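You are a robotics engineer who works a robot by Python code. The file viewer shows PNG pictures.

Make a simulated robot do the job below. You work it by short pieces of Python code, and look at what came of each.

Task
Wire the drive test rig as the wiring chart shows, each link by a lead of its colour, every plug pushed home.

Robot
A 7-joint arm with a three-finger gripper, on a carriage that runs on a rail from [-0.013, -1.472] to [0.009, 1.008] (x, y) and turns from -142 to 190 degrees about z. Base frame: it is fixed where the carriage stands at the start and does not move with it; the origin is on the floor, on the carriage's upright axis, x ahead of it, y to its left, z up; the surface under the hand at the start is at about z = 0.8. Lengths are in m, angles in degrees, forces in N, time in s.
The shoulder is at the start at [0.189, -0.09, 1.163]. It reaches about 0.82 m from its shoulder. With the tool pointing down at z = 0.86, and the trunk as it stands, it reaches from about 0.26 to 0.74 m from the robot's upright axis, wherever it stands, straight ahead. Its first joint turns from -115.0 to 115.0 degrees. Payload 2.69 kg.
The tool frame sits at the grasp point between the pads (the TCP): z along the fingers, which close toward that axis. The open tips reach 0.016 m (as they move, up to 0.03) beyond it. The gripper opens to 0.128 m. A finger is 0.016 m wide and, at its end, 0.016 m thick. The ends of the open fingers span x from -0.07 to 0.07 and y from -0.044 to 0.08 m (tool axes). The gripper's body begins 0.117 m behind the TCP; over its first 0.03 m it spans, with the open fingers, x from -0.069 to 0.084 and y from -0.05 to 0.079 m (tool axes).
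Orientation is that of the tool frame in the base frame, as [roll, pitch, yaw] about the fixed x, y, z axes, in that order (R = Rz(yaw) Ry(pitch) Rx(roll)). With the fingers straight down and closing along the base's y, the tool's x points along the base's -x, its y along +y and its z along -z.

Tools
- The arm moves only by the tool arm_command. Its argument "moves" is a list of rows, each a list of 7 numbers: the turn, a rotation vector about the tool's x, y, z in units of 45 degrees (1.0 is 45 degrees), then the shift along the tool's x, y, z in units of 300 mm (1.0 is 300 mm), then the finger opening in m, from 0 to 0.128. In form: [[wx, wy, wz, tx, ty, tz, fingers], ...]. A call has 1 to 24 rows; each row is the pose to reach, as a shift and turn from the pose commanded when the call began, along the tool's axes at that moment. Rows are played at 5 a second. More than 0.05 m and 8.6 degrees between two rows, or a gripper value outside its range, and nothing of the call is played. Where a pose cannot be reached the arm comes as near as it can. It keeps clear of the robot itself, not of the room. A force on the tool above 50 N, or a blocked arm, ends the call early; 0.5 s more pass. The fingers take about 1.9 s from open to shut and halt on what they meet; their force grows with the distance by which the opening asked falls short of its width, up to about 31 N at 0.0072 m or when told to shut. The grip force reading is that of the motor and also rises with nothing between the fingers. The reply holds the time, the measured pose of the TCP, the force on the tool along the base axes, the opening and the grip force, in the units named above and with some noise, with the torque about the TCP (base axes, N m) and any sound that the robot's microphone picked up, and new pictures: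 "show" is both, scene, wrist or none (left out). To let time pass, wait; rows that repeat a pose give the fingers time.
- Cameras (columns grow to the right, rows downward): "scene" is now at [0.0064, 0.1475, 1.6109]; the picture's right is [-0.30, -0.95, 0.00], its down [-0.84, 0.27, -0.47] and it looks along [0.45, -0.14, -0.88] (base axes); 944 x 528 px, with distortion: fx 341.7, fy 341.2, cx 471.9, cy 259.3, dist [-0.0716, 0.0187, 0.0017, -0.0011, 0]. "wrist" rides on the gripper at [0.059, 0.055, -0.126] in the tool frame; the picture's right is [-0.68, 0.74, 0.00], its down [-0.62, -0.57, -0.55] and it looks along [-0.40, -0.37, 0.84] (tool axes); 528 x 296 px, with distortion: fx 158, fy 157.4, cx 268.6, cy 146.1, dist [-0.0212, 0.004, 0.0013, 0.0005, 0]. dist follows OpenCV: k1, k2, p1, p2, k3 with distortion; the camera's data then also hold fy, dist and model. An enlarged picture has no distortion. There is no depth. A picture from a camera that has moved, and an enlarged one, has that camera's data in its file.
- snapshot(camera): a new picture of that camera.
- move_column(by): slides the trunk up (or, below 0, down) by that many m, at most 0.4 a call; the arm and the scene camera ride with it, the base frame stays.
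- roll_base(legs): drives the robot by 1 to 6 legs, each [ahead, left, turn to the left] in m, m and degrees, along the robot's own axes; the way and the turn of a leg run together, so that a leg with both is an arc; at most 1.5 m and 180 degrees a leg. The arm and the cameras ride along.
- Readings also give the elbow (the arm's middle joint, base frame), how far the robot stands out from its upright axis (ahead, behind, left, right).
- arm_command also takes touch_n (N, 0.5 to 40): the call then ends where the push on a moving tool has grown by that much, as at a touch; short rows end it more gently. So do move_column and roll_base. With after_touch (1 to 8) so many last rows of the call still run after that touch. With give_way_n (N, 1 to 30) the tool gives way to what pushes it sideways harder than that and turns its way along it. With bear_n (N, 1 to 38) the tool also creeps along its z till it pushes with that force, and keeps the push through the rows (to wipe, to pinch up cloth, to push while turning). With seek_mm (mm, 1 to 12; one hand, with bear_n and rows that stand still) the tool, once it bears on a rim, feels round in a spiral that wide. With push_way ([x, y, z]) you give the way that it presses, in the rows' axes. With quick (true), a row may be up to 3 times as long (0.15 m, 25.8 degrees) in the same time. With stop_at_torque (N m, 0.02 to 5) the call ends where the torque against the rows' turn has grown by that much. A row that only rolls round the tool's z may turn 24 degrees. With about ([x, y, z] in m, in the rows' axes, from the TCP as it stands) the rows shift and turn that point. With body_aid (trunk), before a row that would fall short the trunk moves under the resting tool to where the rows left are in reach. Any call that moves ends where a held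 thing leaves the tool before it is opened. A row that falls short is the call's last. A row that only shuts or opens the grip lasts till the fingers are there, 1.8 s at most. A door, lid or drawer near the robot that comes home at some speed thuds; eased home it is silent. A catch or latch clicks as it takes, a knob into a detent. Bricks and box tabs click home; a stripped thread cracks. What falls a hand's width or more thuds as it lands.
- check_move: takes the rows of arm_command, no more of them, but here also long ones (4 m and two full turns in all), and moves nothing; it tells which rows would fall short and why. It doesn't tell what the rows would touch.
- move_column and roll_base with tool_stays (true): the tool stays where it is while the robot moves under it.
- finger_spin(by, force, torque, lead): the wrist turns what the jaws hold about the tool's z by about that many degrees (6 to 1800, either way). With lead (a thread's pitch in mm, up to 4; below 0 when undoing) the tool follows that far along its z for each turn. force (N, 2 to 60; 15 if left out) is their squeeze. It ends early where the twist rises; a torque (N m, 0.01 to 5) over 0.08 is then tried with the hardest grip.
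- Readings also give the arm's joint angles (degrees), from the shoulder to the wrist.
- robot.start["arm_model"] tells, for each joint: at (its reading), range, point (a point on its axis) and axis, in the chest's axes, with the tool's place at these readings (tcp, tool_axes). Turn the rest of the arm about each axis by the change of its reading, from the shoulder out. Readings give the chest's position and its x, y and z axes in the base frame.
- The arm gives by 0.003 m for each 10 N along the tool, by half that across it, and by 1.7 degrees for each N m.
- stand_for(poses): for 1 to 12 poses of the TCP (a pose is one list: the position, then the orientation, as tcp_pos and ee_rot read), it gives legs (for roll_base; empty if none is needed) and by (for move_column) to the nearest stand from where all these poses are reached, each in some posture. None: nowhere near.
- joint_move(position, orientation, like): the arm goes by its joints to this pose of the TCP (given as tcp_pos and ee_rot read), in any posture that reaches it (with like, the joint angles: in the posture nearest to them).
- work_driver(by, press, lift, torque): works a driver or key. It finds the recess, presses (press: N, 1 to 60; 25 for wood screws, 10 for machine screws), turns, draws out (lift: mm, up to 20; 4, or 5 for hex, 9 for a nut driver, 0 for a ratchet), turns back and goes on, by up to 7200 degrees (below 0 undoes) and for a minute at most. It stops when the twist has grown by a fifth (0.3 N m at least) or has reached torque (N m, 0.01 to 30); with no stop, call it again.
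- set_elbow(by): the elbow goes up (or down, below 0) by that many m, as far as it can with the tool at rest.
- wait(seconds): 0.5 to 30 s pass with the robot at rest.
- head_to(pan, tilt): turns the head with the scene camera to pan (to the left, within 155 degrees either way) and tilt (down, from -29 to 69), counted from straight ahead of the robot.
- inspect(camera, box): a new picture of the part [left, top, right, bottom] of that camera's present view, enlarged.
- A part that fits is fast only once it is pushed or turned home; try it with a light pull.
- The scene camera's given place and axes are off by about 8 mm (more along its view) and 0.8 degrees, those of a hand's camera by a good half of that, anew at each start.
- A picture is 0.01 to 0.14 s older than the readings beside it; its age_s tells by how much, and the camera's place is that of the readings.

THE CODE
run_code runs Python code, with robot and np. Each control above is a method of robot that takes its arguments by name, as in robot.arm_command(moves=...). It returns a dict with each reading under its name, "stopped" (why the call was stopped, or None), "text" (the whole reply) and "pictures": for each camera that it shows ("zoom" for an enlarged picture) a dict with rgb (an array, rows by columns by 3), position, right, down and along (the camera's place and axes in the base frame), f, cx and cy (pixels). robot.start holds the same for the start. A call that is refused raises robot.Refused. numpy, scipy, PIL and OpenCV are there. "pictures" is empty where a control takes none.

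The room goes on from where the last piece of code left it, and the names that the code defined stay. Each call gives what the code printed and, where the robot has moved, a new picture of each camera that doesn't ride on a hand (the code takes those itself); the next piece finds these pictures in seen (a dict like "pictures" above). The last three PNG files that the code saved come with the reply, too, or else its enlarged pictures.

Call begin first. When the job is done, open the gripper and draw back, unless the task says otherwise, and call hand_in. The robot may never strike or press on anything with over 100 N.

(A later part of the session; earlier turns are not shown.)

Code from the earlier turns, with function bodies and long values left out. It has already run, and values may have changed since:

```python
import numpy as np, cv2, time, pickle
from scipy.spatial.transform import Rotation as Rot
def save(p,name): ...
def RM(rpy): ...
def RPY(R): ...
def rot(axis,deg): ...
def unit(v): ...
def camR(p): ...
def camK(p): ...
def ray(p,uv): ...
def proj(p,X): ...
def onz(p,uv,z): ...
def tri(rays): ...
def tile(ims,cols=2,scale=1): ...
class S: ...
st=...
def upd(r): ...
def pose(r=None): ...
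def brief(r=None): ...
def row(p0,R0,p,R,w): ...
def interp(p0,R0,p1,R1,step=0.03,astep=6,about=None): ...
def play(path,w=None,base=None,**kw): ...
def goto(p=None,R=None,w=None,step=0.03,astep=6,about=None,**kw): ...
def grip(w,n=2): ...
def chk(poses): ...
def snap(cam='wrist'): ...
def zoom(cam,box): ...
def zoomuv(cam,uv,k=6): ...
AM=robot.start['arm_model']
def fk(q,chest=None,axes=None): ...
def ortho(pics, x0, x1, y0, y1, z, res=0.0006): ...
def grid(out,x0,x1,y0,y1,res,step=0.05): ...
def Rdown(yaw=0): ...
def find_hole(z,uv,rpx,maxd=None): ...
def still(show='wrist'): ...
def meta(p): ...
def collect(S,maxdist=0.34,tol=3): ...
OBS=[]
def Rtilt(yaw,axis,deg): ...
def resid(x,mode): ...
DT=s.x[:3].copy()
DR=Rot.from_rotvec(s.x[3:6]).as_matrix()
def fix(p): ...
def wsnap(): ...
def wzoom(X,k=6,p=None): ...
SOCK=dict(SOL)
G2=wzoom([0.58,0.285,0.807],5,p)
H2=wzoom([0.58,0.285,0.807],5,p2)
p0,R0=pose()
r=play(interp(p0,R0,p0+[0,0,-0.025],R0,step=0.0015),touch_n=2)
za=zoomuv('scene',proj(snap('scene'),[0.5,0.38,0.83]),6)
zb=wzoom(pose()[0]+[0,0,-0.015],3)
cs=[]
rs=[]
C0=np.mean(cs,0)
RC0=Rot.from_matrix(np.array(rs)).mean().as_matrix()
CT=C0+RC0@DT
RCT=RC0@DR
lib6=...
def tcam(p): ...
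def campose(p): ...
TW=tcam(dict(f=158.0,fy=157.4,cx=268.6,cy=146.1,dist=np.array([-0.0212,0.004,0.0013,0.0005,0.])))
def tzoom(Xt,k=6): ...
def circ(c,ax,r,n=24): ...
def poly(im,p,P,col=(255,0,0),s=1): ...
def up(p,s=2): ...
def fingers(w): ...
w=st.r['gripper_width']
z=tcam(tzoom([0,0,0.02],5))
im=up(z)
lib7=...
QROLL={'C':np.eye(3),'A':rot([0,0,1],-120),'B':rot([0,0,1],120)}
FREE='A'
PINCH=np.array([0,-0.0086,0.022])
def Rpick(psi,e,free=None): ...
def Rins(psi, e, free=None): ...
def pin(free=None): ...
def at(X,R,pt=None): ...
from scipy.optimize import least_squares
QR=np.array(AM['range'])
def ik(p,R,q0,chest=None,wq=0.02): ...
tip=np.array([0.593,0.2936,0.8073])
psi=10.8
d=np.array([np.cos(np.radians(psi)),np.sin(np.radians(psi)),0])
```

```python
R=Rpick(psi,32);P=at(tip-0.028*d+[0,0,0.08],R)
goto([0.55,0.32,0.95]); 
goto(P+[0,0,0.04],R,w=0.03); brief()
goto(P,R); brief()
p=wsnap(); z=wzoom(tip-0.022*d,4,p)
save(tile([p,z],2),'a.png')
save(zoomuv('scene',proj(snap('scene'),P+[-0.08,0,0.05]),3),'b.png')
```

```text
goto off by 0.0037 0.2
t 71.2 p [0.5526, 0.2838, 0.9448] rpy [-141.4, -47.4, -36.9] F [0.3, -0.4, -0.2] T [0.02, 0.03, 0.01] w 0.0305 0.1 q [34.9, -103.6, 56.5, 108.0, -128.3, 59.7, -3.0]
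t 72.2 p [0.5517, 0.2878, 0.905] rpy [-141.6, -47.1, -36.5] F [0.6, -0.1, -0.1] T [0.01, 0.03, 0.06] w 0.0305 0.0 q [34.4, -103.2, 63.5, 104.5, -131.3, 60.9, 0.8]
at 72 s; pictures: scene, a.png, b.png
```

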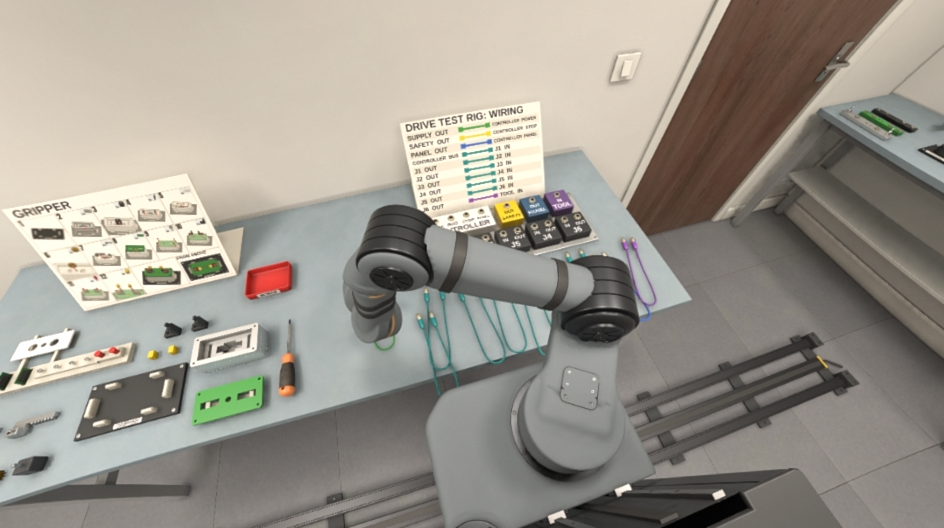

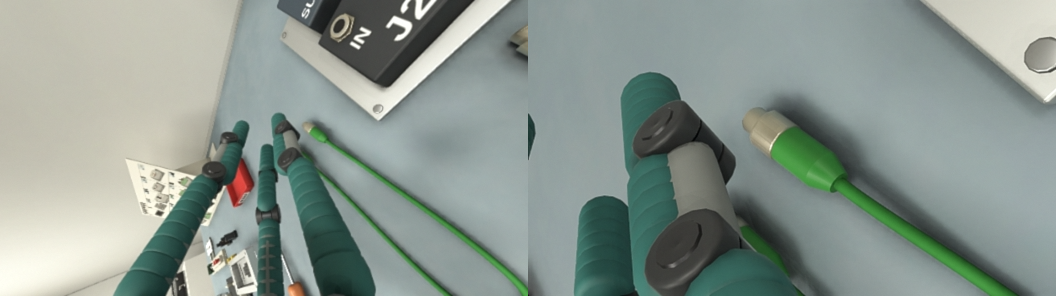

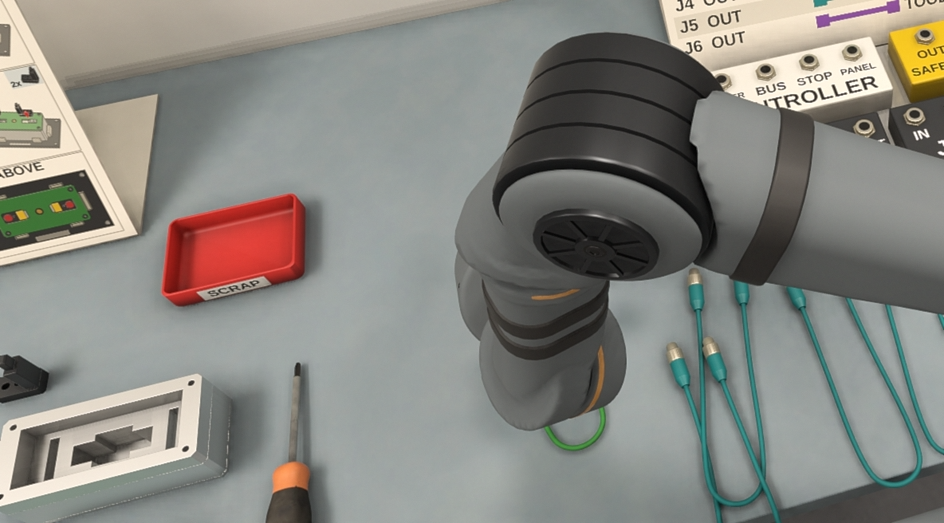

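```python
lib8=r'''
PROF=[(0.0,0.0032),(0.002,0.005),(0.008,0.0052),(0.008,0.0073),(0.019,0.0073),(0.019,0.0068),(0.0365,0.0068),(0.0455,0.004)]
def plug_pts(T,d,C):
    # outline points and outward 3D normals; d points to the nose
    P=[];N=[];W=[]
    n=unit(np.cross(d,T-0.02*d-C));m=np.cross(d,n)
    if m@(C-T)<0: m=-m
    for (s0,r0),(s1,r1) in zip(PROF[1:-1],PROF[2:]):
        if s1-s0<1e-6: continue
        for u in np.linspace(0.12,0.88,max(3,int((s1-s0)/0.0015))):
            s=s0+(s1-s0)*u;r=r0+(r1-r0)*u
            for sg in (1,-1): P.append(T-s*d+sg*r*n);N.append(sg*n);W.append(s)
    back=(C-T)@d<0
    for s,r,sg in ((0.019,0.0068,1),(0.008,0.0073,1),(0.0007,0.0042,1 if back else -1)):
        for a in np.linspace(-1.0,1.0,11):
            P.append(T-s*d+r*(sg*np.cos(a)*m+np.sin(a)*n));N.append(d);W.append(s)
    return np.array(P),np.array(N),np.array(W)
def segdist(P,C,a,b):
    # distance between sight lines C->P and the segment a-b
    ts=np.linspace(0,1,14)[:,None];Q=a+(b-a)*ts
    V=P-C;L=np.linalg.norm(V,axis=1);V=V/L[:,None]
    t=np.clip((Q-C)@V.T,0,L[None,:]-0.004)
    return np.linalg.norm((Q-C)[:,None,:]-t[:,:,None]*V[None],axis=2).min(0)
def fsegs(w):
    out=[]
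    for f in fingers(w):
        u=unit(f);t=np.cross([0,0,1],u);Z=np.array([0,0,1.])
        out+=[(f+Z*0.023,f-Z*0.04,0.0088),(f+0.005*u-0.004*Z-0.006*t,f+0.005*u-0.004*Z+0.006*t,0.0095),(f+0.004*u-0.04*Z-0.006*t,f+0.004*u-0.04*Z+0.006*t,0.0105),(f-0.04*Z,0.033*u-0.117*Z,0.0105)]
    return out
def visible(P,cam,w):
    p,R=campose(cam);Pt=(P-p)@R;v=np.ones(len(P),bool)
    for a,b,r in fsegs(w): v&=segdist(Pt,CT,a,b)>r
    return v
def edge_match(cam,P,N,k):
    if 'lab' not in cam: cam['lab']=cv2.GaussianBlur(cv2.cvtColor(np.asarray(cam['rgb']).astype('uint8'),cv2.COLOR_RGB2LAB).astype('float32')*np.array([0.6,1.5,1.5],'float32'),(0,0),0.8)
    uv=proj(cam,P);n=proj(cam,P+0.001*N)-uv;n/=np.linalg.norm(n,axis=1)[:,None]+1e-9
    ts=np.arange(-k,k+0.01,0.5);G=uv[:,None,:]+ts[None,:,None]*n[:,None,:]
    f=lambda G: cv2.remap(cam['lab'],G[...,0].astype('float32'),G[...,1].astype('float32'),cv2.INTER_LINEAR,borderMode=cv2.BORDER_REPLICATE)
    g=np.linalg.norm(f(G+n[:,None,:])-f(G-n[:,None,:]),axis=2)
    H,W=cam['lab'].shape[:2];ins=(uv[:,0]>1)&(uv[:,0]<W-2)&(uv[:,1]>1)&(uv[:,1]<H-2)
    j=(np.minimum(g,30)*np.exp(-0.5*(ts/k)**2)[None]+0.05*g).argmax(1);I=np.arange(len(j))
    return G[I,j],n,g[I,j]*ins
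def fitplug(cams,par,x0,sig,w=None,ks=(12,8,5,3,3),smin=0):
    x=np.array(x0,float);x0=x.copy()
    for k in ks:
        M=[];T,d=par(x)
        for c in cams:
            P,N,S_=plug_pts(T,d,np.array(c['position']));uv,n,g=edge_match(c,P,N,k)
            ok=(g>5)&(S_>=smin)
            if w is not None and c['rgb'].shape[1]==528: ok&=visible(P,c,w)
            M.append((uv,n,ok,np.sqrt(np.minimum(g,25)/25)))
        def f(x):
            T,d=par(x);res=[(x-x0)/np.array(sig)]
            for c,(uv,n,ok,wt) in zip(cams,M):
                P,_,_=plug_pts(T,d,np.array(c['position']));res.append((((proj(c,P)-uv)*n).sum(1)*wt)[ok])
            return np.concatenate(res)
        s=least_squares(f,x,loss='cauchy',f_scale=max(0.8,k/4),x_scale=sig);x=s.x
    r=s.fun[len(x):]
    return x,len(r),float(np.mean(np.abs(r)<1)) if len(r) else 0
def drawplug(cam,T,d,s=1,w=None,im=None):
    im=up(cam,s) if im is None else im
    P,N,_=plug_pts(T,d,np.array(cam['position']));v=visible(P,cam,w) if w is not None else np.ones(len(P),bool)
    for (u,vv),o in zip((proj(cam,P)+0.5)*s-0.5,v): cv2.circle(im,(int(round(u)),int(round(vv))),1,(255,0,0) if o else (255,255,0),-1)
    return im
def dirv(psi,el=0): return np.array([np.cos(np.radians(psi))*np.cos(np.radians(el)),np.sin(np.radians(psi))*np.cos(np.radians(el)),np.sin(np.radians(el))])
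def par_flat(x,z=0.8073): return np.array([x[0],x[1],z]),dirv(x[2])
'''
open('lib8.py','w').write(lib8); exec(lib8)
ims=[]
for c,w in ((z,0.03),(G2,0.1),(H2,0.1)):
    x,n,q=fitplug([c],par_flat,[0.593,0.2936,10.8],[0.005,0.005,10],w);print(x,n,q);ims.append(drawplug(c,*par_flat(x),w=w))
x,n,q=fitplug([z,G2,H2],lambda x:(x[:3],dirv(x[3],x[4])),[0.593,0.2936,0.8073,10.8,0],[0.005,0.005,0.005,10,10],0.05);print(x,n,q)
save(tile(ims,2),'a.png')
```

```text
[ 0.5931  0.2927 12.0546] 83 0.9397590361445783
[ 0.592   0.2941 11.7259] 88 0.7954545454545454
[ 0.5915  0.2945 11.6504] 66 0.9090909090909091
[ 0.5925  0.2933  0.8043 10.834  -1.9514] 209 0.6028708133971292
at 72 s; pictures: a.png
```

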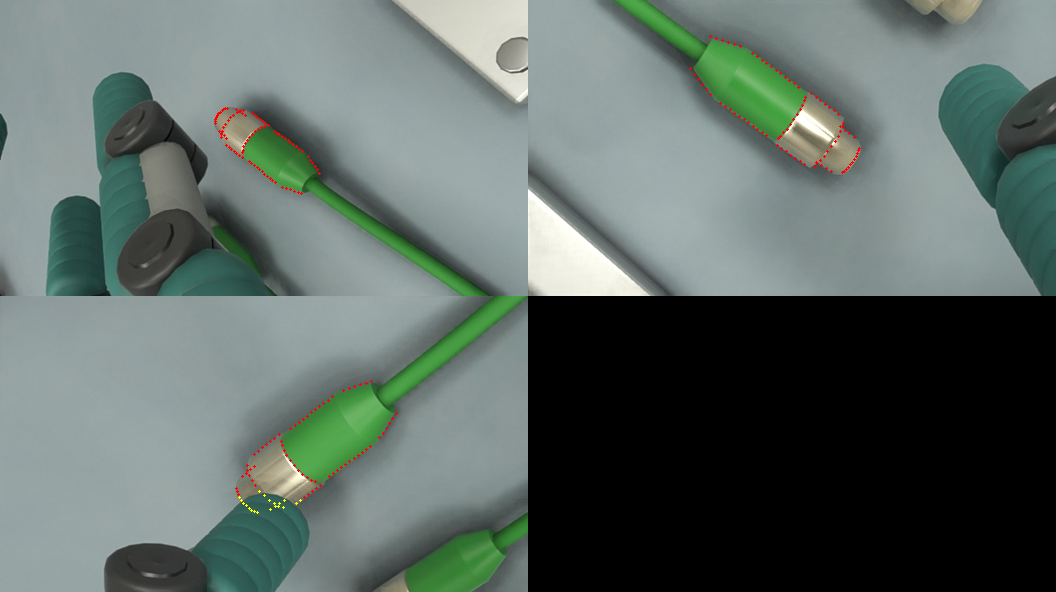

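```python
lib9=r'''
def cmd(): return st.cp.copy(),st.cR.copy()
def resync(): st.cp,st.cR=pose()
def play(path,w=None,blend=0.3,**kw):
    if w is None: w=st.w
    st.w=w
    for i in range(0,len(path),24):
        ch=path[i:i+24]
        r=upd(robot.arm_command(moves=[row(st.cp,st.cR,p,R,w) for p,R in ch],**kw))
        if r['stopped'] or 'short' in r['text'] or 'bear_n' in kw:
            if not r['stopped'] and 'bear_n' not in kw: print(r['text'].split('\n')[-1])
            resync()
            if r['stopped']: return r
            continue
        st.cp,st.cR=np.array(ch[-1][0]),ch[-1][1]
        pm,Rm=pose()
        if np.linalg.norm(r['force'])<2.5:
            st.cp=st.cp+blend*(pm-st.cp);st.cR=st.cR@Rot.from_rotvec(blend*Rot.from_matrix(st.cR.T@Rm).as_rotvec()).as_matrix()
    return r
def goto(p=None,R=None,w=None,step=0.03,astep=6,about=None,**kw):
    p0,R0=cmd()
    p=p0 if p is None else np.array(p,float); R=R0 if R is None else R
    r=play(interp(p0,R0,p,R,step,astep,about),w,**kw)
    if not r['stopped']:
        pm,Rm=pose(); e=np.linalg.norm(pm-p); ea=np.degrees(Rot.from_matrix(Rm.T@R).magnitude())
        if e>0.005 or ea>1.5: print('goto off by',round(e,4),round(ea,1))
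    return r
def shift(v,**kw): return goto(st.cp+np.array(v,float),**kw)
def upd(r):
    st.r=r
    if r.get('stopped'): print('STOPPED:',r['stopped'][:70])
    for l in r['text'].split('\n'):
        if any(k in l.lower() for k in('sound','heard','click','thud','microph')): print('SOUND',l)
    return r
def rebase(cam):
    # express a fixed wrist picture relative to the commanded tool pose
    q=dict(cam);R=st.cR@RCT;q['position']=st.cp+st.cR@CT;q['right'],q['down'],q['along']=R[:,0],R[:,1],R[:,2];return q
def czoom(X,k=6): return rebase(tzoom((np.array(X)-st.cp)@st.cR,k))
'''
open('lib9.py','w').write(lib9); exec(lib9); resync()
tip=np.array([0.5925,0.2935,0.8073]);psi=11.8;d=dirv(psi);R=Rpick(psi,32)
goto(at(tip-0.028*d+[0,0,0.045],R),R,w=0.03)
z=czoom(tip-0.022*d,5);x,n,q=fitplug([z],par_flat,[tip[0],tip[1],psi],[0.005,0.005,10],0.03);print(x,n,q)
i1=drawplug(z,*par_flat(x),w=0.03)
goto(at(tip-0.028*d+[0,0,0.012],R),R,step=0.01)
r=shift([0,0,-0.016],step=0.001,touch_n=2.5,blend=0);brief();print('pinch at',st.cp+st.cR@pin())
z=czoom(tip-0.022*d,5)
save(tile([i1,drawplug(z,tip,d,w=0.03)],2),'a.png')
```

```text
[ 0.5912  0.293  12.4412] 36 0.8888888888888888
STOPPED: stopped in row 10: the force on the tool changed by as much as was ask
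t 76.6 p [0.5529, 0.283, 0.8325] rpy [-141.4, -47.3, -35.6] F [-0.1, -1.1, 0.7] T [0.0, -0.01, -0.01] w 0.0301 0.1 q [34.2, -102.6, 75.4, 97.8, -137.0, 63.8, 5.6]
pinch at [0.5667 0.2859 0.8135]
at 77 s; pictures: scene, a.png
```

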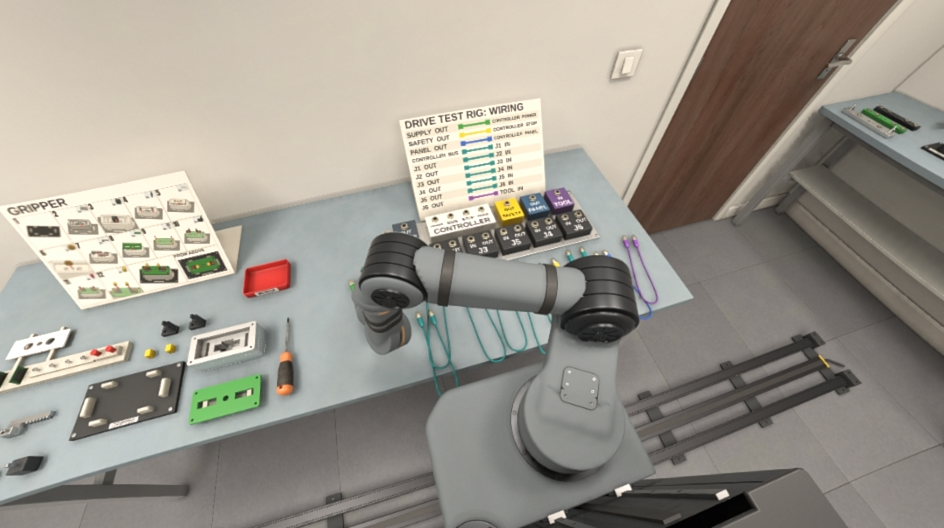

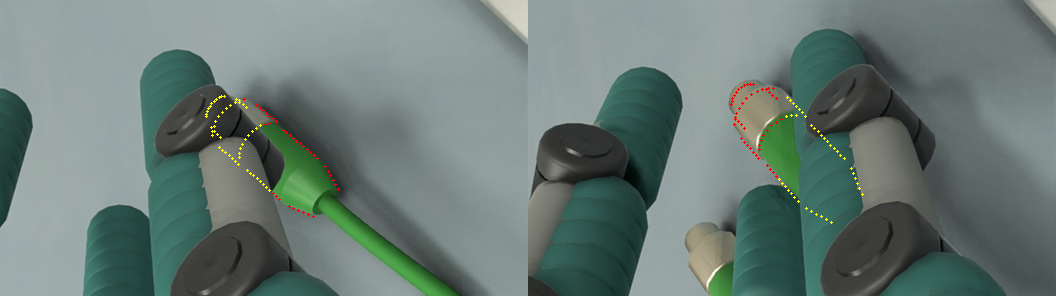

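```python
grip(0.022);brief()
r=shift([0,0,-0.006],step=0.0005,touch_n=2.5,blend=0);brief();print('pinch at',st.cp+st.cR@pin())
z0=czoom(tip-0.022*d,6)
grip(0.0,3);brief()
z1=czoom(tip-0.022*d,6)
shift([0,0,0.03],step=0.005);brief()
z2=czoom(st.cp+st.cR@pin()+0.006*d,6)
save(tile([z0,z1,z2,snap()],2),'a.png')
```

```text
t 77.3 p [0.5525, 0.2828, 0.8327] rpy [-141.4, -47.3, -35.6] F [-0.12, 0.05, 0.28] T [0.01, -0.02, 0.0] w 0.0218 0.0 q [34.4, -102.8, 75.4, 98.0, -137.1, 63.9, 5.8]
STOPPED: stopped in row 9: the force on the tool changed by as much as was aske
t 79.6 p [0.5514, 0.2836, 0.831] rpy [-141.4, -47.3, -35.7] F [0.0, 0.8, 0.1] T [0.04, 0.0, 0.02] w 0.0218 0.0 q [34.3, -102.6, 75.8, 97.6, -137.2, 63.9, 5.8]
pinch at [0.5652 0.2864 0.812 ]
t 80.8 p [0.5538, 0.2835, 0.8302] rpy [-141.4, -47.3, -35.6] F [0.02, -0.08, 0.16] T [-0.01, -0.03, 0.03] w 0.0176 30.4 q [34.3, -102.5, 75.8, 97.6, -137.3, 63.8, 5.8]
t 82.7 p [0.5519, 0.2835, 0.8591] rpy [-141.5, -47.3, -35.5] F [-0.5, 0.3, -1.0] T [0.03, -0.01, 0.01] w 0.0176 30.9 q [35.1, -103.3, 70.2, 101.4, -135.8, 62.7, 4.3]
at 83 s; pictures: scene, a.png
```

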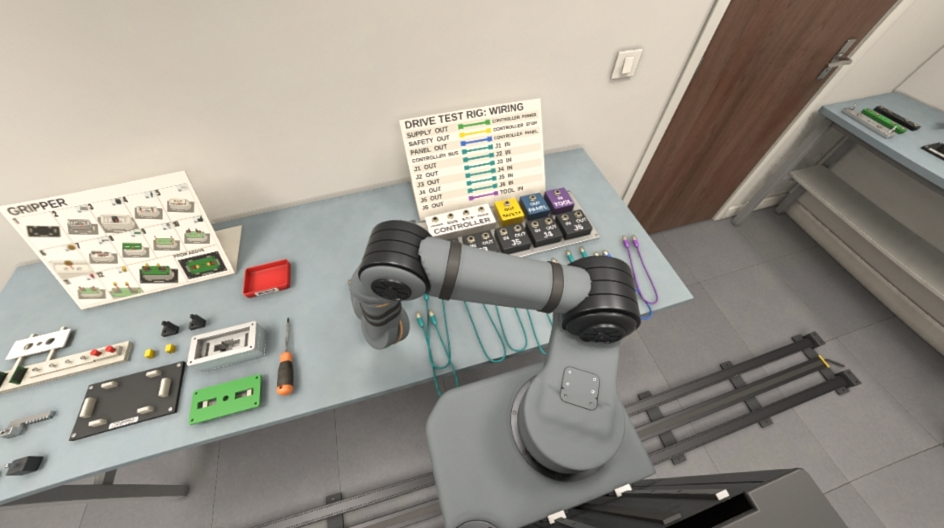

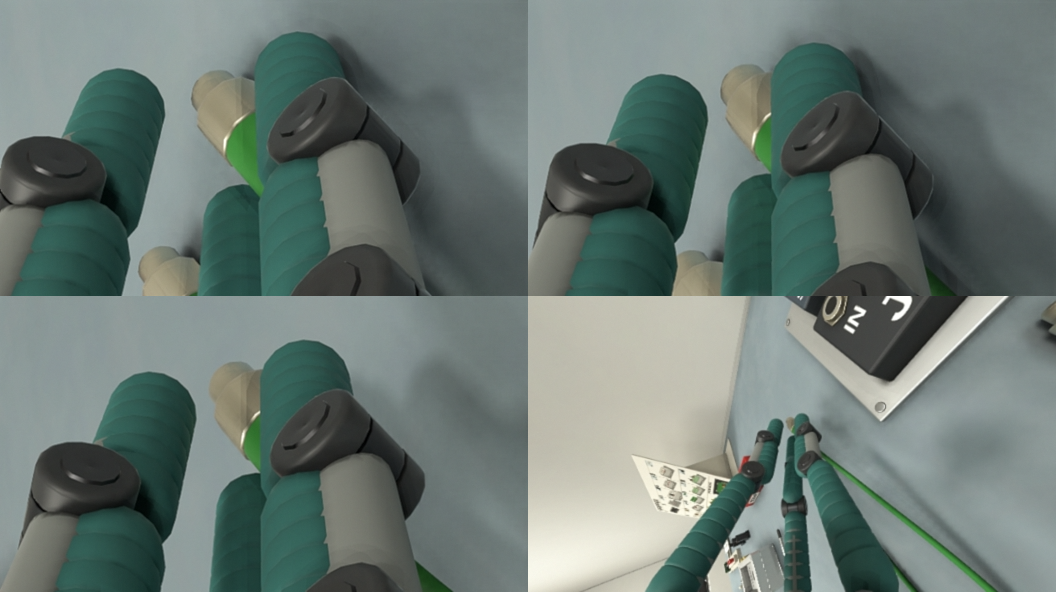

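```python
def szoom(X,k=6,p=None):
    p=p or snap('scene'); return zoomuv('scene',proj(p,X),k)
def pinchw(): return st.cp+st.cR@pin()
R=Rpick(psi,90)
goto(at([0.57,0.29,0.90],st.cR),step=0.015)
goto(at([0.57,0.29,0.90],R),R,about=pin(),astep=5);brief()
z3=czoom(pinchw()+[0,0,-0.005],6)
s1=szoom(pinchw(),5)
save(s1,'a.png');save(tile([z3,snap()],2),'b.png')
```

```text
t 86.8 p [0.5781, 0.2906, 0.921] rpy [-179.7, 0.1, -18.0] F [0.0, 0.4, -0.4] T [-0.04, 0.05, 0.01] w 0.0176 31.0 q [-18.1, -15.5, 49.7, 81.3, -14.9, 57.0, -144.0]
at 87 s; pictures: scene, a.png, b.png
```

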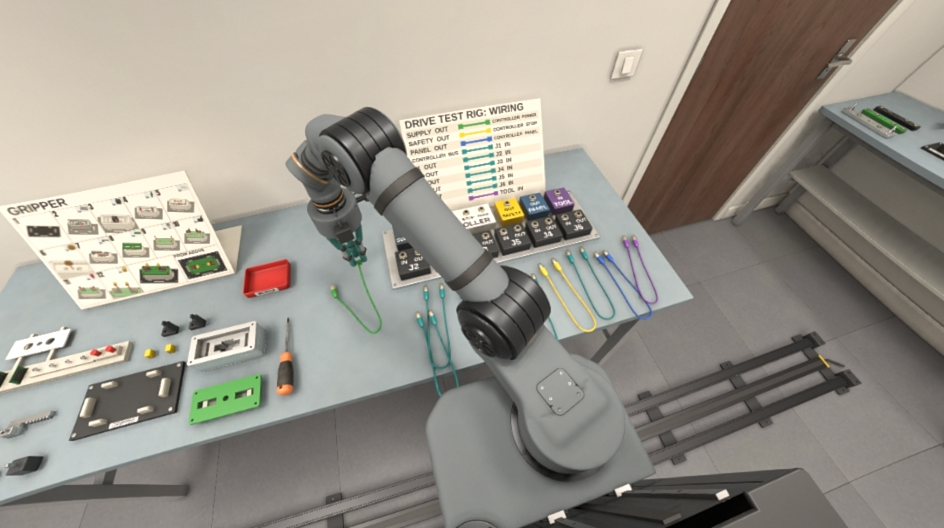

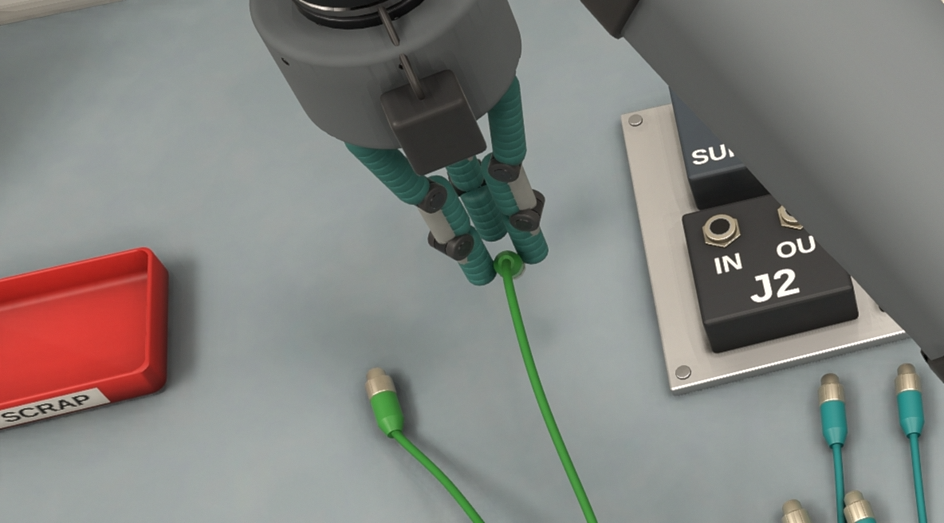

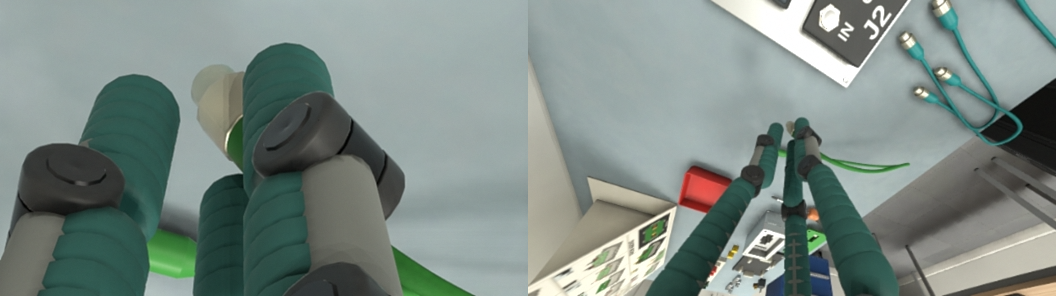

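```python
lib10=r'''
def par_hand(x,free=None):
    # x: lateral, across (towards the free finger), along (tip past the pinch point), angle, side angle
    e=np.radians(x[3]);l=np.radians(x[4])
    d=np.array([np.sin(l),np.sin(e)*np.cos(l),np.cos(e)*np.cos(l)]);u=np.array([0,np.cos(e),-np.sin(e)])
    Q=QROLL[free or FREE]
    return Q@(PINCH+np.array([x[0],0,0])+x[1]*u+x[2]*d),Q@d
def inhand(x0,sig=(0.0002,0.003,0.003,2,0.5),z=None,ks=(16,10,6,4,3,3)):
    T,d=par_hand(x0)
    z=tcam(tzoom(T-0.014*d,6) if z is None else z);w=st.r['gripper_width']
    x,n,q=fitplug([z],par_hand,x0,sig,w,ks=ks)
    return x,n,q,drawplug(z,*par_hand(x),s=2,w=w)
'''
open('lib10.py','w').write(lib10); exec(lib10)
ims=[]
for zz in (z1,z3):
    zz={k:v for k,v in zz.items() if k!='lab'}
    x,n,q,im=inhand([0,-0.004,0.028,32,0],z=zz);print(x,n,q,par_hand(x));ims.append(im)
save(tile(ims,1),'a.png')
```

```text
[-0.     -0.0066  0.0288 36.4386 -0.1758] 27 0.8148148148148148 (array([ 0.0028, -0.0015,  0.0491]), array([ 0.5159, -0.2943,  0.8045]))
[-0.     -0.0047  0.0274 35.5623 -2.3175] 29 0.9655172413793104 (array([ 0.0036, -0.0008,  0.047 ]), array([ 0.5235, -0.2555,  0.8128]))
at 87 s; pictures: a.png
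```

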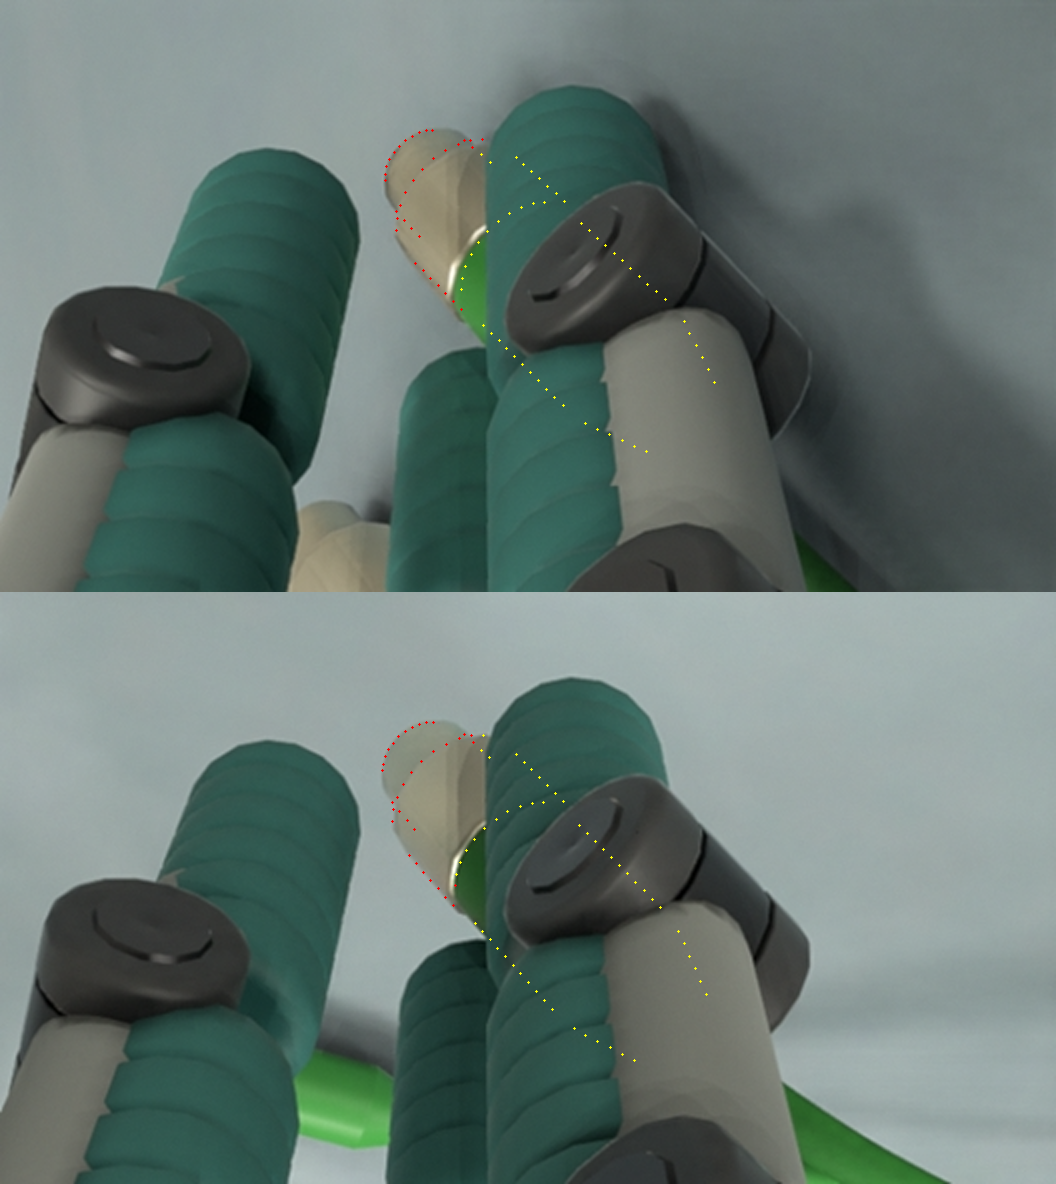

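```python
st.tip=np.array([0.003,-0.001,0.0482]);st.e=33
def tipw(): return st.cp+st.cR@st.tip
tgt=SOCK['SUP']
R1=Rins(-60,10);R2=Rins(-125,st.e)
way=[(at([0.60,0.24,0.90],R1,st.tip),R1),(at(tgt+[0,0,0.04],R2,st.tip),R2),(at(tgt+[0,0,-0.01],R2,st.tip),R2)]
c=chk(way);print(c['text'])
if 'every row' in c['text']:
    for P,R in way[:2]:
        r=goto(P,R,about=st.tip,step=0.015,astep=5);brief()
    goto(at(tgt+[0,0,0.015],R2,st.tip),R2,step=0.01);brief()
    z=czoom(tipw()+[0,0,-0.004],6);im=up(z);poly(im,z,circ(tgt,[0,0,1],0.0058),s=2);drawplug(z,tipw(),np.array([0,0,-1.]),2,st.r['gripper_width'],im)
    save(im,'a.png');save(szoom(tgt+[-0.05,0.05,0.02],3),'b.png')
```

```text
every row is in reach
t 91.1 p [0.602, 0.2359, 0.9483] rpy [175.1, 9.0, -90.2] F [0.3, 0.1, 0.3] T [-0.04, 0.0, 0.01] w 0.0176 30.3 q [-16.4, -3.4, 47.5, 79.9, -5.0, 64.2, -95.4]
t 94.5 p [0.6864, 0.1393, 0.9303] rpy [162.3, 28.2, -159.3] F [0.5, 0.4, -0.2] T [-0.02, 0.01, -0.03] w 0.0176 30.7 q [-10.8, 12.6, 45.8, 101.8, 57.5, 34.4, -94.4]
t 95.5 p [0.6879, 0.1382, 0.9056] rpy [162.2, 28.2, -159.3] F [0.3, -0.9, -0.9] T [-0.01, -0.02, 0.0] w 0.0176 31.0 q [-11.7, 13.9, 49.9, 101.1, 63.2, 33.3, -100.8]
at 96 s; pictures: scene, a.png, b.png
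```

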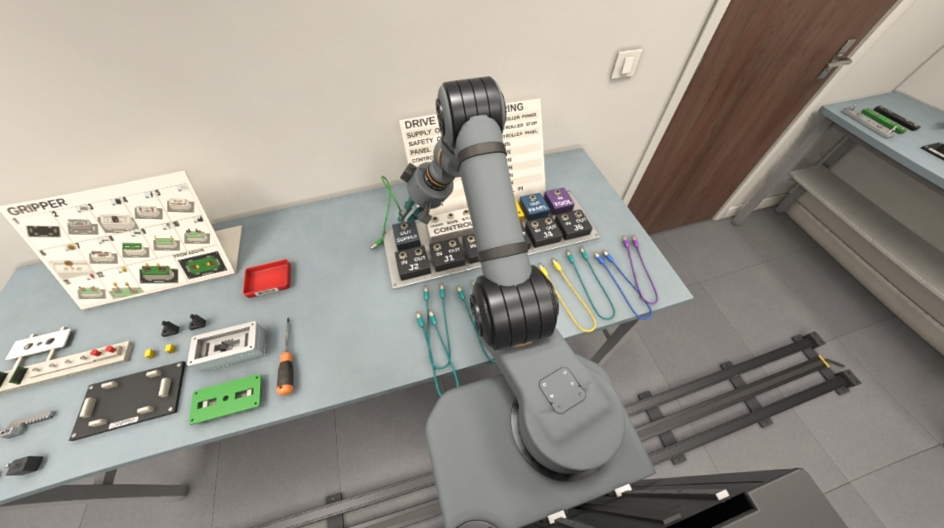

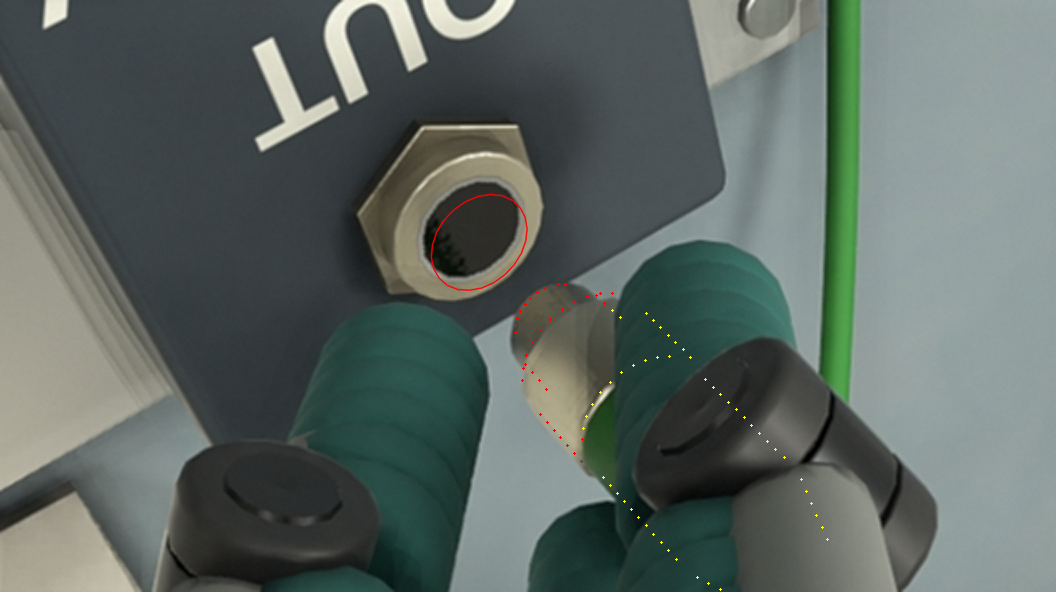

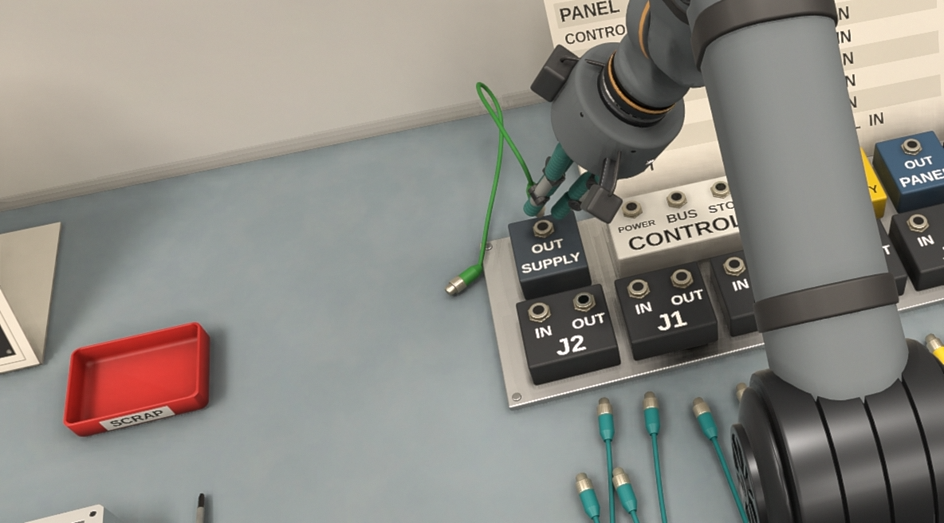

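```python
def see_socket(X):
    z=czoom(np.array(X)+[0,0,0.004],6);dd=(X-z['position'])@z['along'];rp=z['f']*0.0058/dd
    b=find_hole(z,proj(z,X),rp,1.2*rp)
    return (onz(z,b[1],0.848) if b else None),z
X,z=see_socket(tgt);print(X,tgt)
goto(at(X+[0,0,0.004],st.cR,st.tip),step=0.005,blend=0)
X2,z1=see_socket(X);print(X2,tipw())
r=shift([0,0,-0.016],step=0.001,touch_n=3,blend=0);brief();print('tip',tipw())
z2=czoom(tipw(),6)
save(tile([z1,z2],2),'a.png')
```

```text
[0.6981 0.1577 0.848 ] [0.7002 0.158  0.848 ]
None [0.6981 0.1577 0.852 ]
STOPPED: stopped in row 9: the force on the tool changed by as much as was aske
t 99.6 p [0.6846, 0.1387, 0.8877] rpy [162.3, 28.2, -159.3] F [0.0, 0.4, 1.2] T [0.07, -0.02, -0.04] w 0.0176 30.9 q [-12.8, 15.5, 52.6, 101.0, 67.7, 32.7, -106.1]
tip [0.6977 0.1583 0.8455]
at 100 s; pictures: scene, a.png
```

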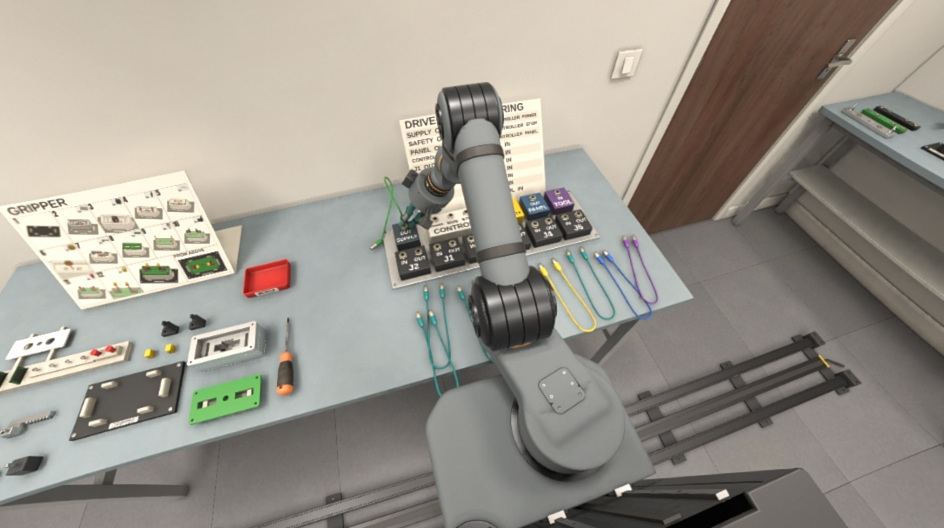

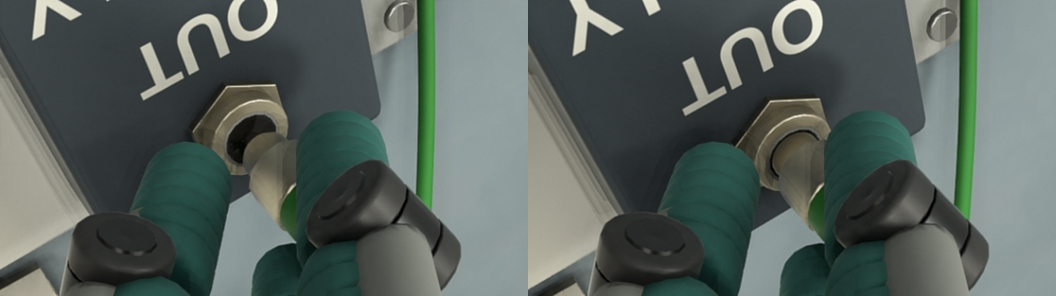

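```python
def hold(n=3):
    return upd(robot.arm_command(moves=[[0,0,0,0,0,0,st.w]]*n))
ims=[]
for i in range(14):
    r=play([(st.cp+[0,0,-0.001],st.cR)]*3,blend=0)
    F=np.array(r.get('mean force',r['force']));pm,Rm=pose()
    print(i,'cmd z %.4f meas z %.4f'%(tipw()[2],(pm+Rm@st.tip)[2]),F,r['torque'],r['gripper_width'])
    if i%3==0: ims.append(czoom(tipw(),6))
    if F[2]>20 or np.hypot(*F[:2])>10 or r['stopped']: break
ims.append(czoom(tipw(),6));save(tile(ims,2),'a.png');print(r['text'])
```

```text
0 cmd z 0.8445 meas z 0.8455 [1.71 1.53 1.43] [0.11, -0.09, 0.0] 0.0176
1 cmd z 0.8435 meas z 0.8456 [1.07 2.21 2.54] [0.1, -0.1, 0.04] 0.0176
2 cmd z 0.8425 meas z 0.8454 [2.1  0.93 3.89] [0.12, -0.11, -0.04] 0.0176
3 cmd z 0.8415 meas z 0.8456 [1.13 1.12 5.65] [0.13, -0.05, 0.02] 0.0176
4 cmd z 0.8405 meas z 0.8456 [1.6  0.79 6.51] [0.15, -0.11, -0.06] 0.0176
5 cmd z 0.8395 meas z 0.8442 [0.25 0.47 7.83] [0.16, -0.08, 0.03] 0.0176
6 cmd z 0.8385 meas z 0.8441 [-0.95 -0.08  9.86] [0.16, -0.09, -0.01] 0.0176
7 cmd z 0.8375 meas z 0.8440 [-0.22  1.14 10.84] [0.25, -0.11, -0.01] 0.0176
8 cmd z 0.8365 meas z 0.8423 [-0.18  1.7  11.52] [0.29, -0.14, 0.01] 0.0176
9 cmd z 0.8355 meas z 0.8411 [0.42 0.87 8.51] [0.17, -0.13, 0.02] 0.0176
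SOUND heard: snap
10 cmd z 0.8345 meas z 0.8394 [-0.04  1.06  8.88] [0.23, -0.15, 0.02] 0.0176
11 cmd z 0.8335 meas z 0.8389 [0.34 0.92 9.84] [0.22, -0.16, 0.01] 0.0176
12 cmd z 0.8325 meas z 0.8389 [-0.35  0.88 10.2 ] [0.19, -0.14, 0.03] 0.0176
13 cmd z 0.8315 meas z 0.8395 [-0.19  2.3  12.34] [0.28, -0.15, 0.04] 0.0176
time_s: 109.3
tcp_pos: [0.6852, 0.1377, 0.8813]
ee_rot: [161.6, 28.7, -159.7]
force: [0.8, 2.4, 12.1]
mean force: [-0.19, 2.3, 12.34]
torque: [0.28, -0.15, 0.04]
gripper_width: 0.0176
gripper_force: 31.1
joint angles: [-13.0, 16.5, 54.3, 100.4, 69.9, 33.6, -109.4]
elbow: [0.4665, 0.0197, 1.3105]
joints allow a turn about the tool's z of: [280.0, -70.0]
trunk travel left (down, up): [-0.787, 0.203]
robot x, y, heading: [-0.0015, 0.0012, -0.5]
stands out: [0.717, 0.219, 1.218, 1.683]
chest position: [-0.0017, 0.0004, 1.1695]
chest axes: [[1.0, -0.0045, 0.0013], [0.0045, 1.0, 0.0001], [-0.0013, -0.0001, 1.0]]
head pan, tilt: [-16.9, 54.9]
at 109 s; pictures: scene, a.png
```

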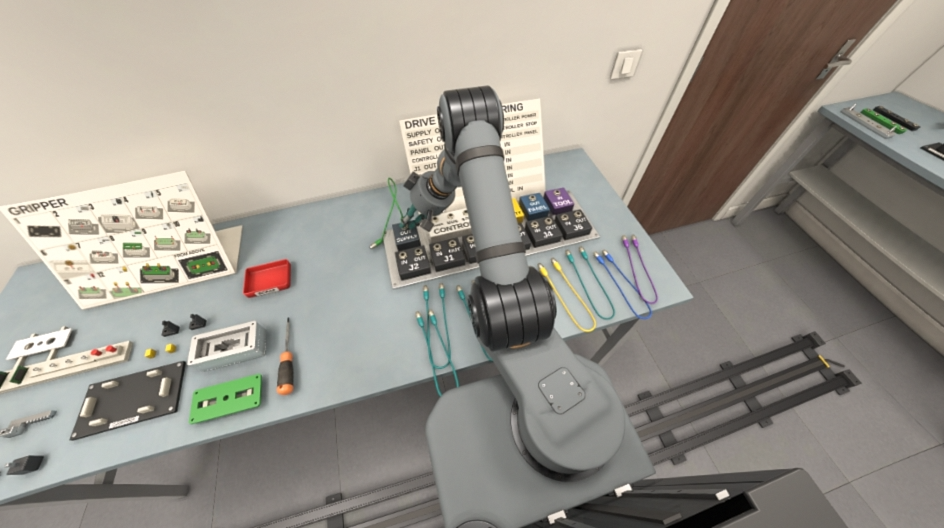

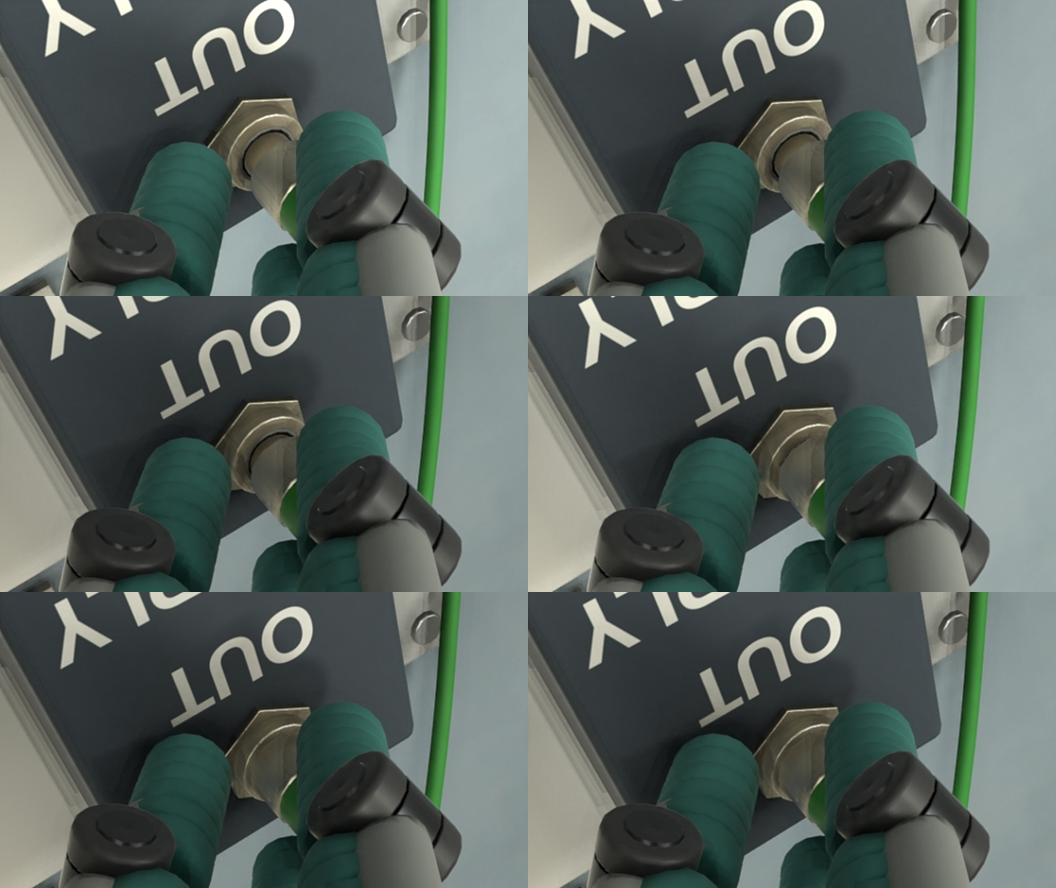

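```python
for i in range(10):
    r=play([(st.cp+[0,0,0.0012],st.cR)]*3,blend=0)
    F=np.array(r.get('mean force',r['force']));pm,Rm=pose()
    print(i,'cmd z %.4f meas z %.4f'%(tipw()[2],(pm+Rm@st.tip)[2]),F)
    if F[2]<-2: break
play([(st.cp+[0,0,-0.0015],st.cR)]*2,blend=0)
grip(0.034);brief()
z1=czoom(tipw(),6)
shift(-st.cR[:,2]*0.05,step=0.01);brief()
z2=czoom(tgt+[0,0,0.015],6)
shift([-0.03,-0.04,0.03]);brief()
z3=czoom(tgt+[0,0,0.015],6)
save(tile([z1,z2,z3,snap()],2),'a.png');save(szoom(tgt+[0,0.08,0.02],3),'b.png')
```

```text
0 cmd z 0.8327 meas z 0.8395 [ 0.39  2.52 10.04]
1 cmd z 0.8339 meas z 0.8395 [0.83 2.43 7.93]
2 cmd z 0.8351 meas z 0.8395 [0.32 1.16 6.29]
3 cmd z 0.8363 meas z 0.8396 [1.28 2.15 5.49]
4 cmd z 0.8375 meas z 0.8395 [1.58 2.12 2.9 ]
5 cmd z 0.8387 meas z 0.8394 [2.04 2.58 0.81]
6 cmd z 0.8399 meas z 0.8395 [ 1.99  2.6  -0.57]
7 cmd z 0.8411 meas z 0.8395 [ 2.6   2.2  -4.94]
t 116.4 p [0.6842, 0.1377, 0.8836] rpy [161.9, 27.9, -159.3] F [1.01, 0.93, -0.31] T [0.01, 0.01, 0.01] w 0.0335 0.0 q [-12.7, 15.6, 53.5, 100.4, 67.8, 32.9, -106.4]
t 117.9 p [0.6698, 0.1138, 0.9261] rpy [162.1, 28.0, -159.4] F [-0.6, -0.4, -0.9] T [-0.01, 0.01, 0.0] w 0.0335 0.0 q [-10.2, 15.7, 44.8, 106.5, 61.1, 35.1, -102.7]
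t 118.9 p [0.6379, 0.0742, 0.9543] rpy [162.3, 28.2, -159.5] F [-0.2, -0.1, -0.3] T [-0.01, 0.0, 0.0] w 0.0335 0.1 q [-7.1, 18.5, 36.9, 115.0, 58.2, 37.8, -106.7]
at 119 s; pictures: scene, a.png, b.png
```

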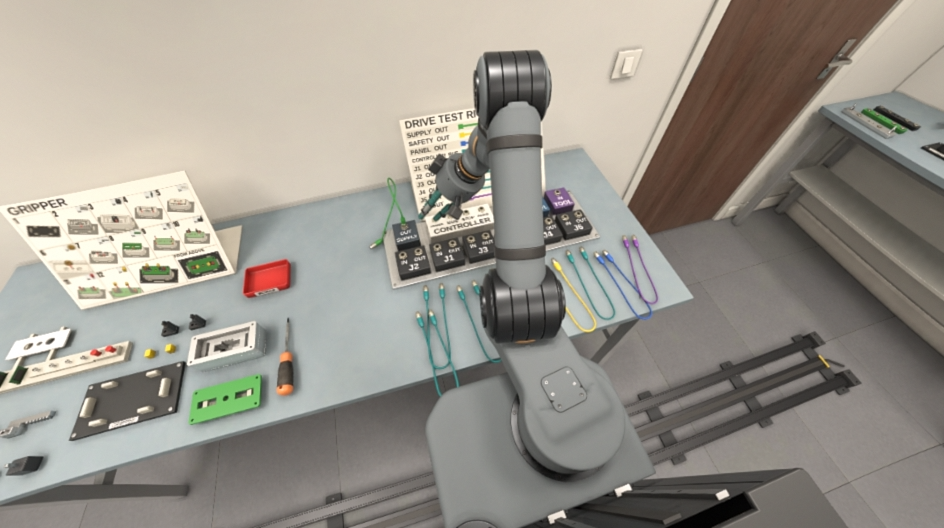

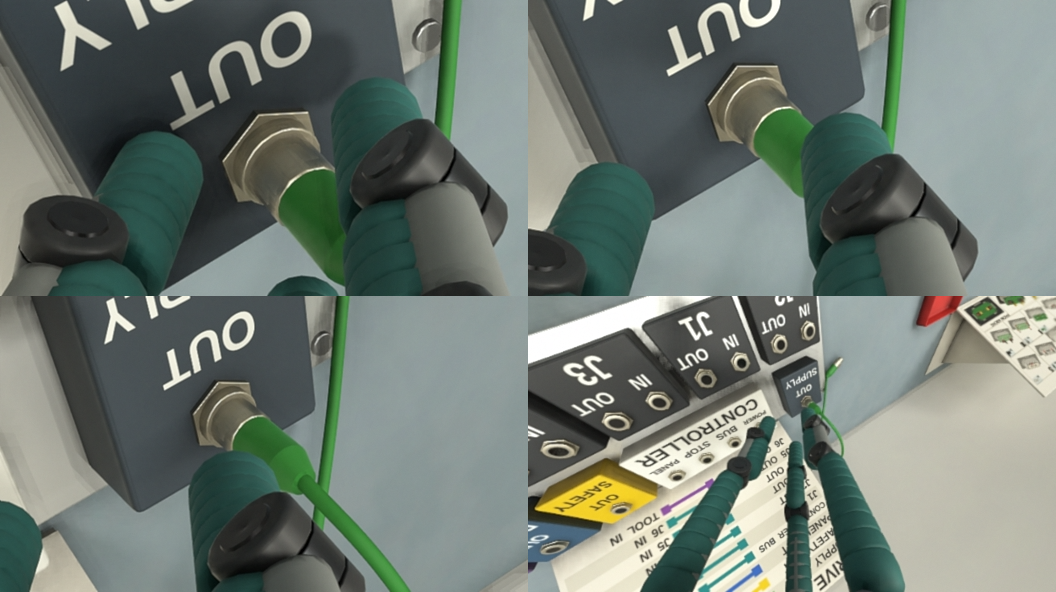

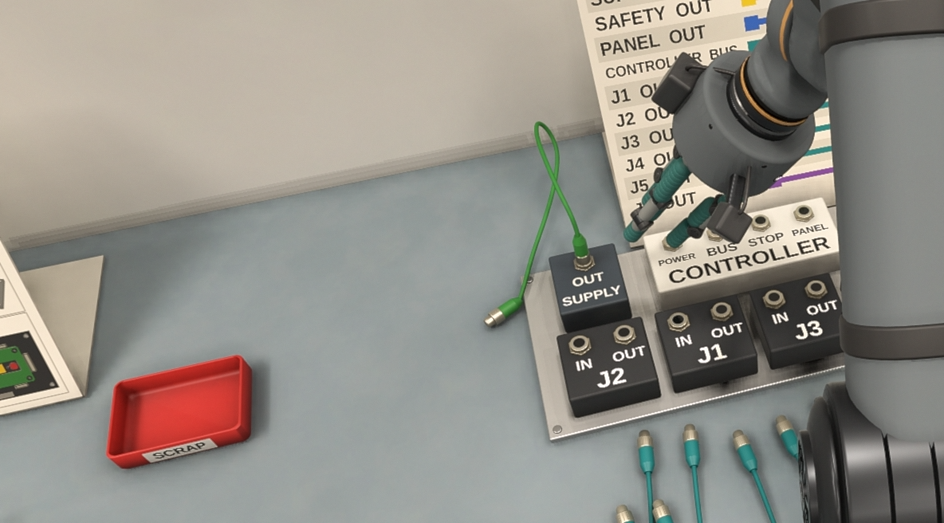

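```python
S1=szoom(tgt+[0,0.08,0.05],4)
R=Rdown(-20)
goto([0.55,0.10,0.98],R);goto([0.58,0.32,0.95],R,w=0.1);brief()
p=wsnap();z=czoom([0.72,0.22,0.88],2)
save(S1,'a.png');save(tile([up(p,1),z],2),'b.png');W1=z
```

```text
t 123.4 p [0.5788, 0.3199, 0.9513] rpy [180.0, -0.3, 160.1] F [0.4, 0.4, -0.2] T [0.01, -0.01, -0.06] w 0.0999 0.0 q [-37.4, 7.5, 49.3, 74.1, -18.0, 66.6, 31.3]
at 123 s; pictures: scene, a.png, b.png
```

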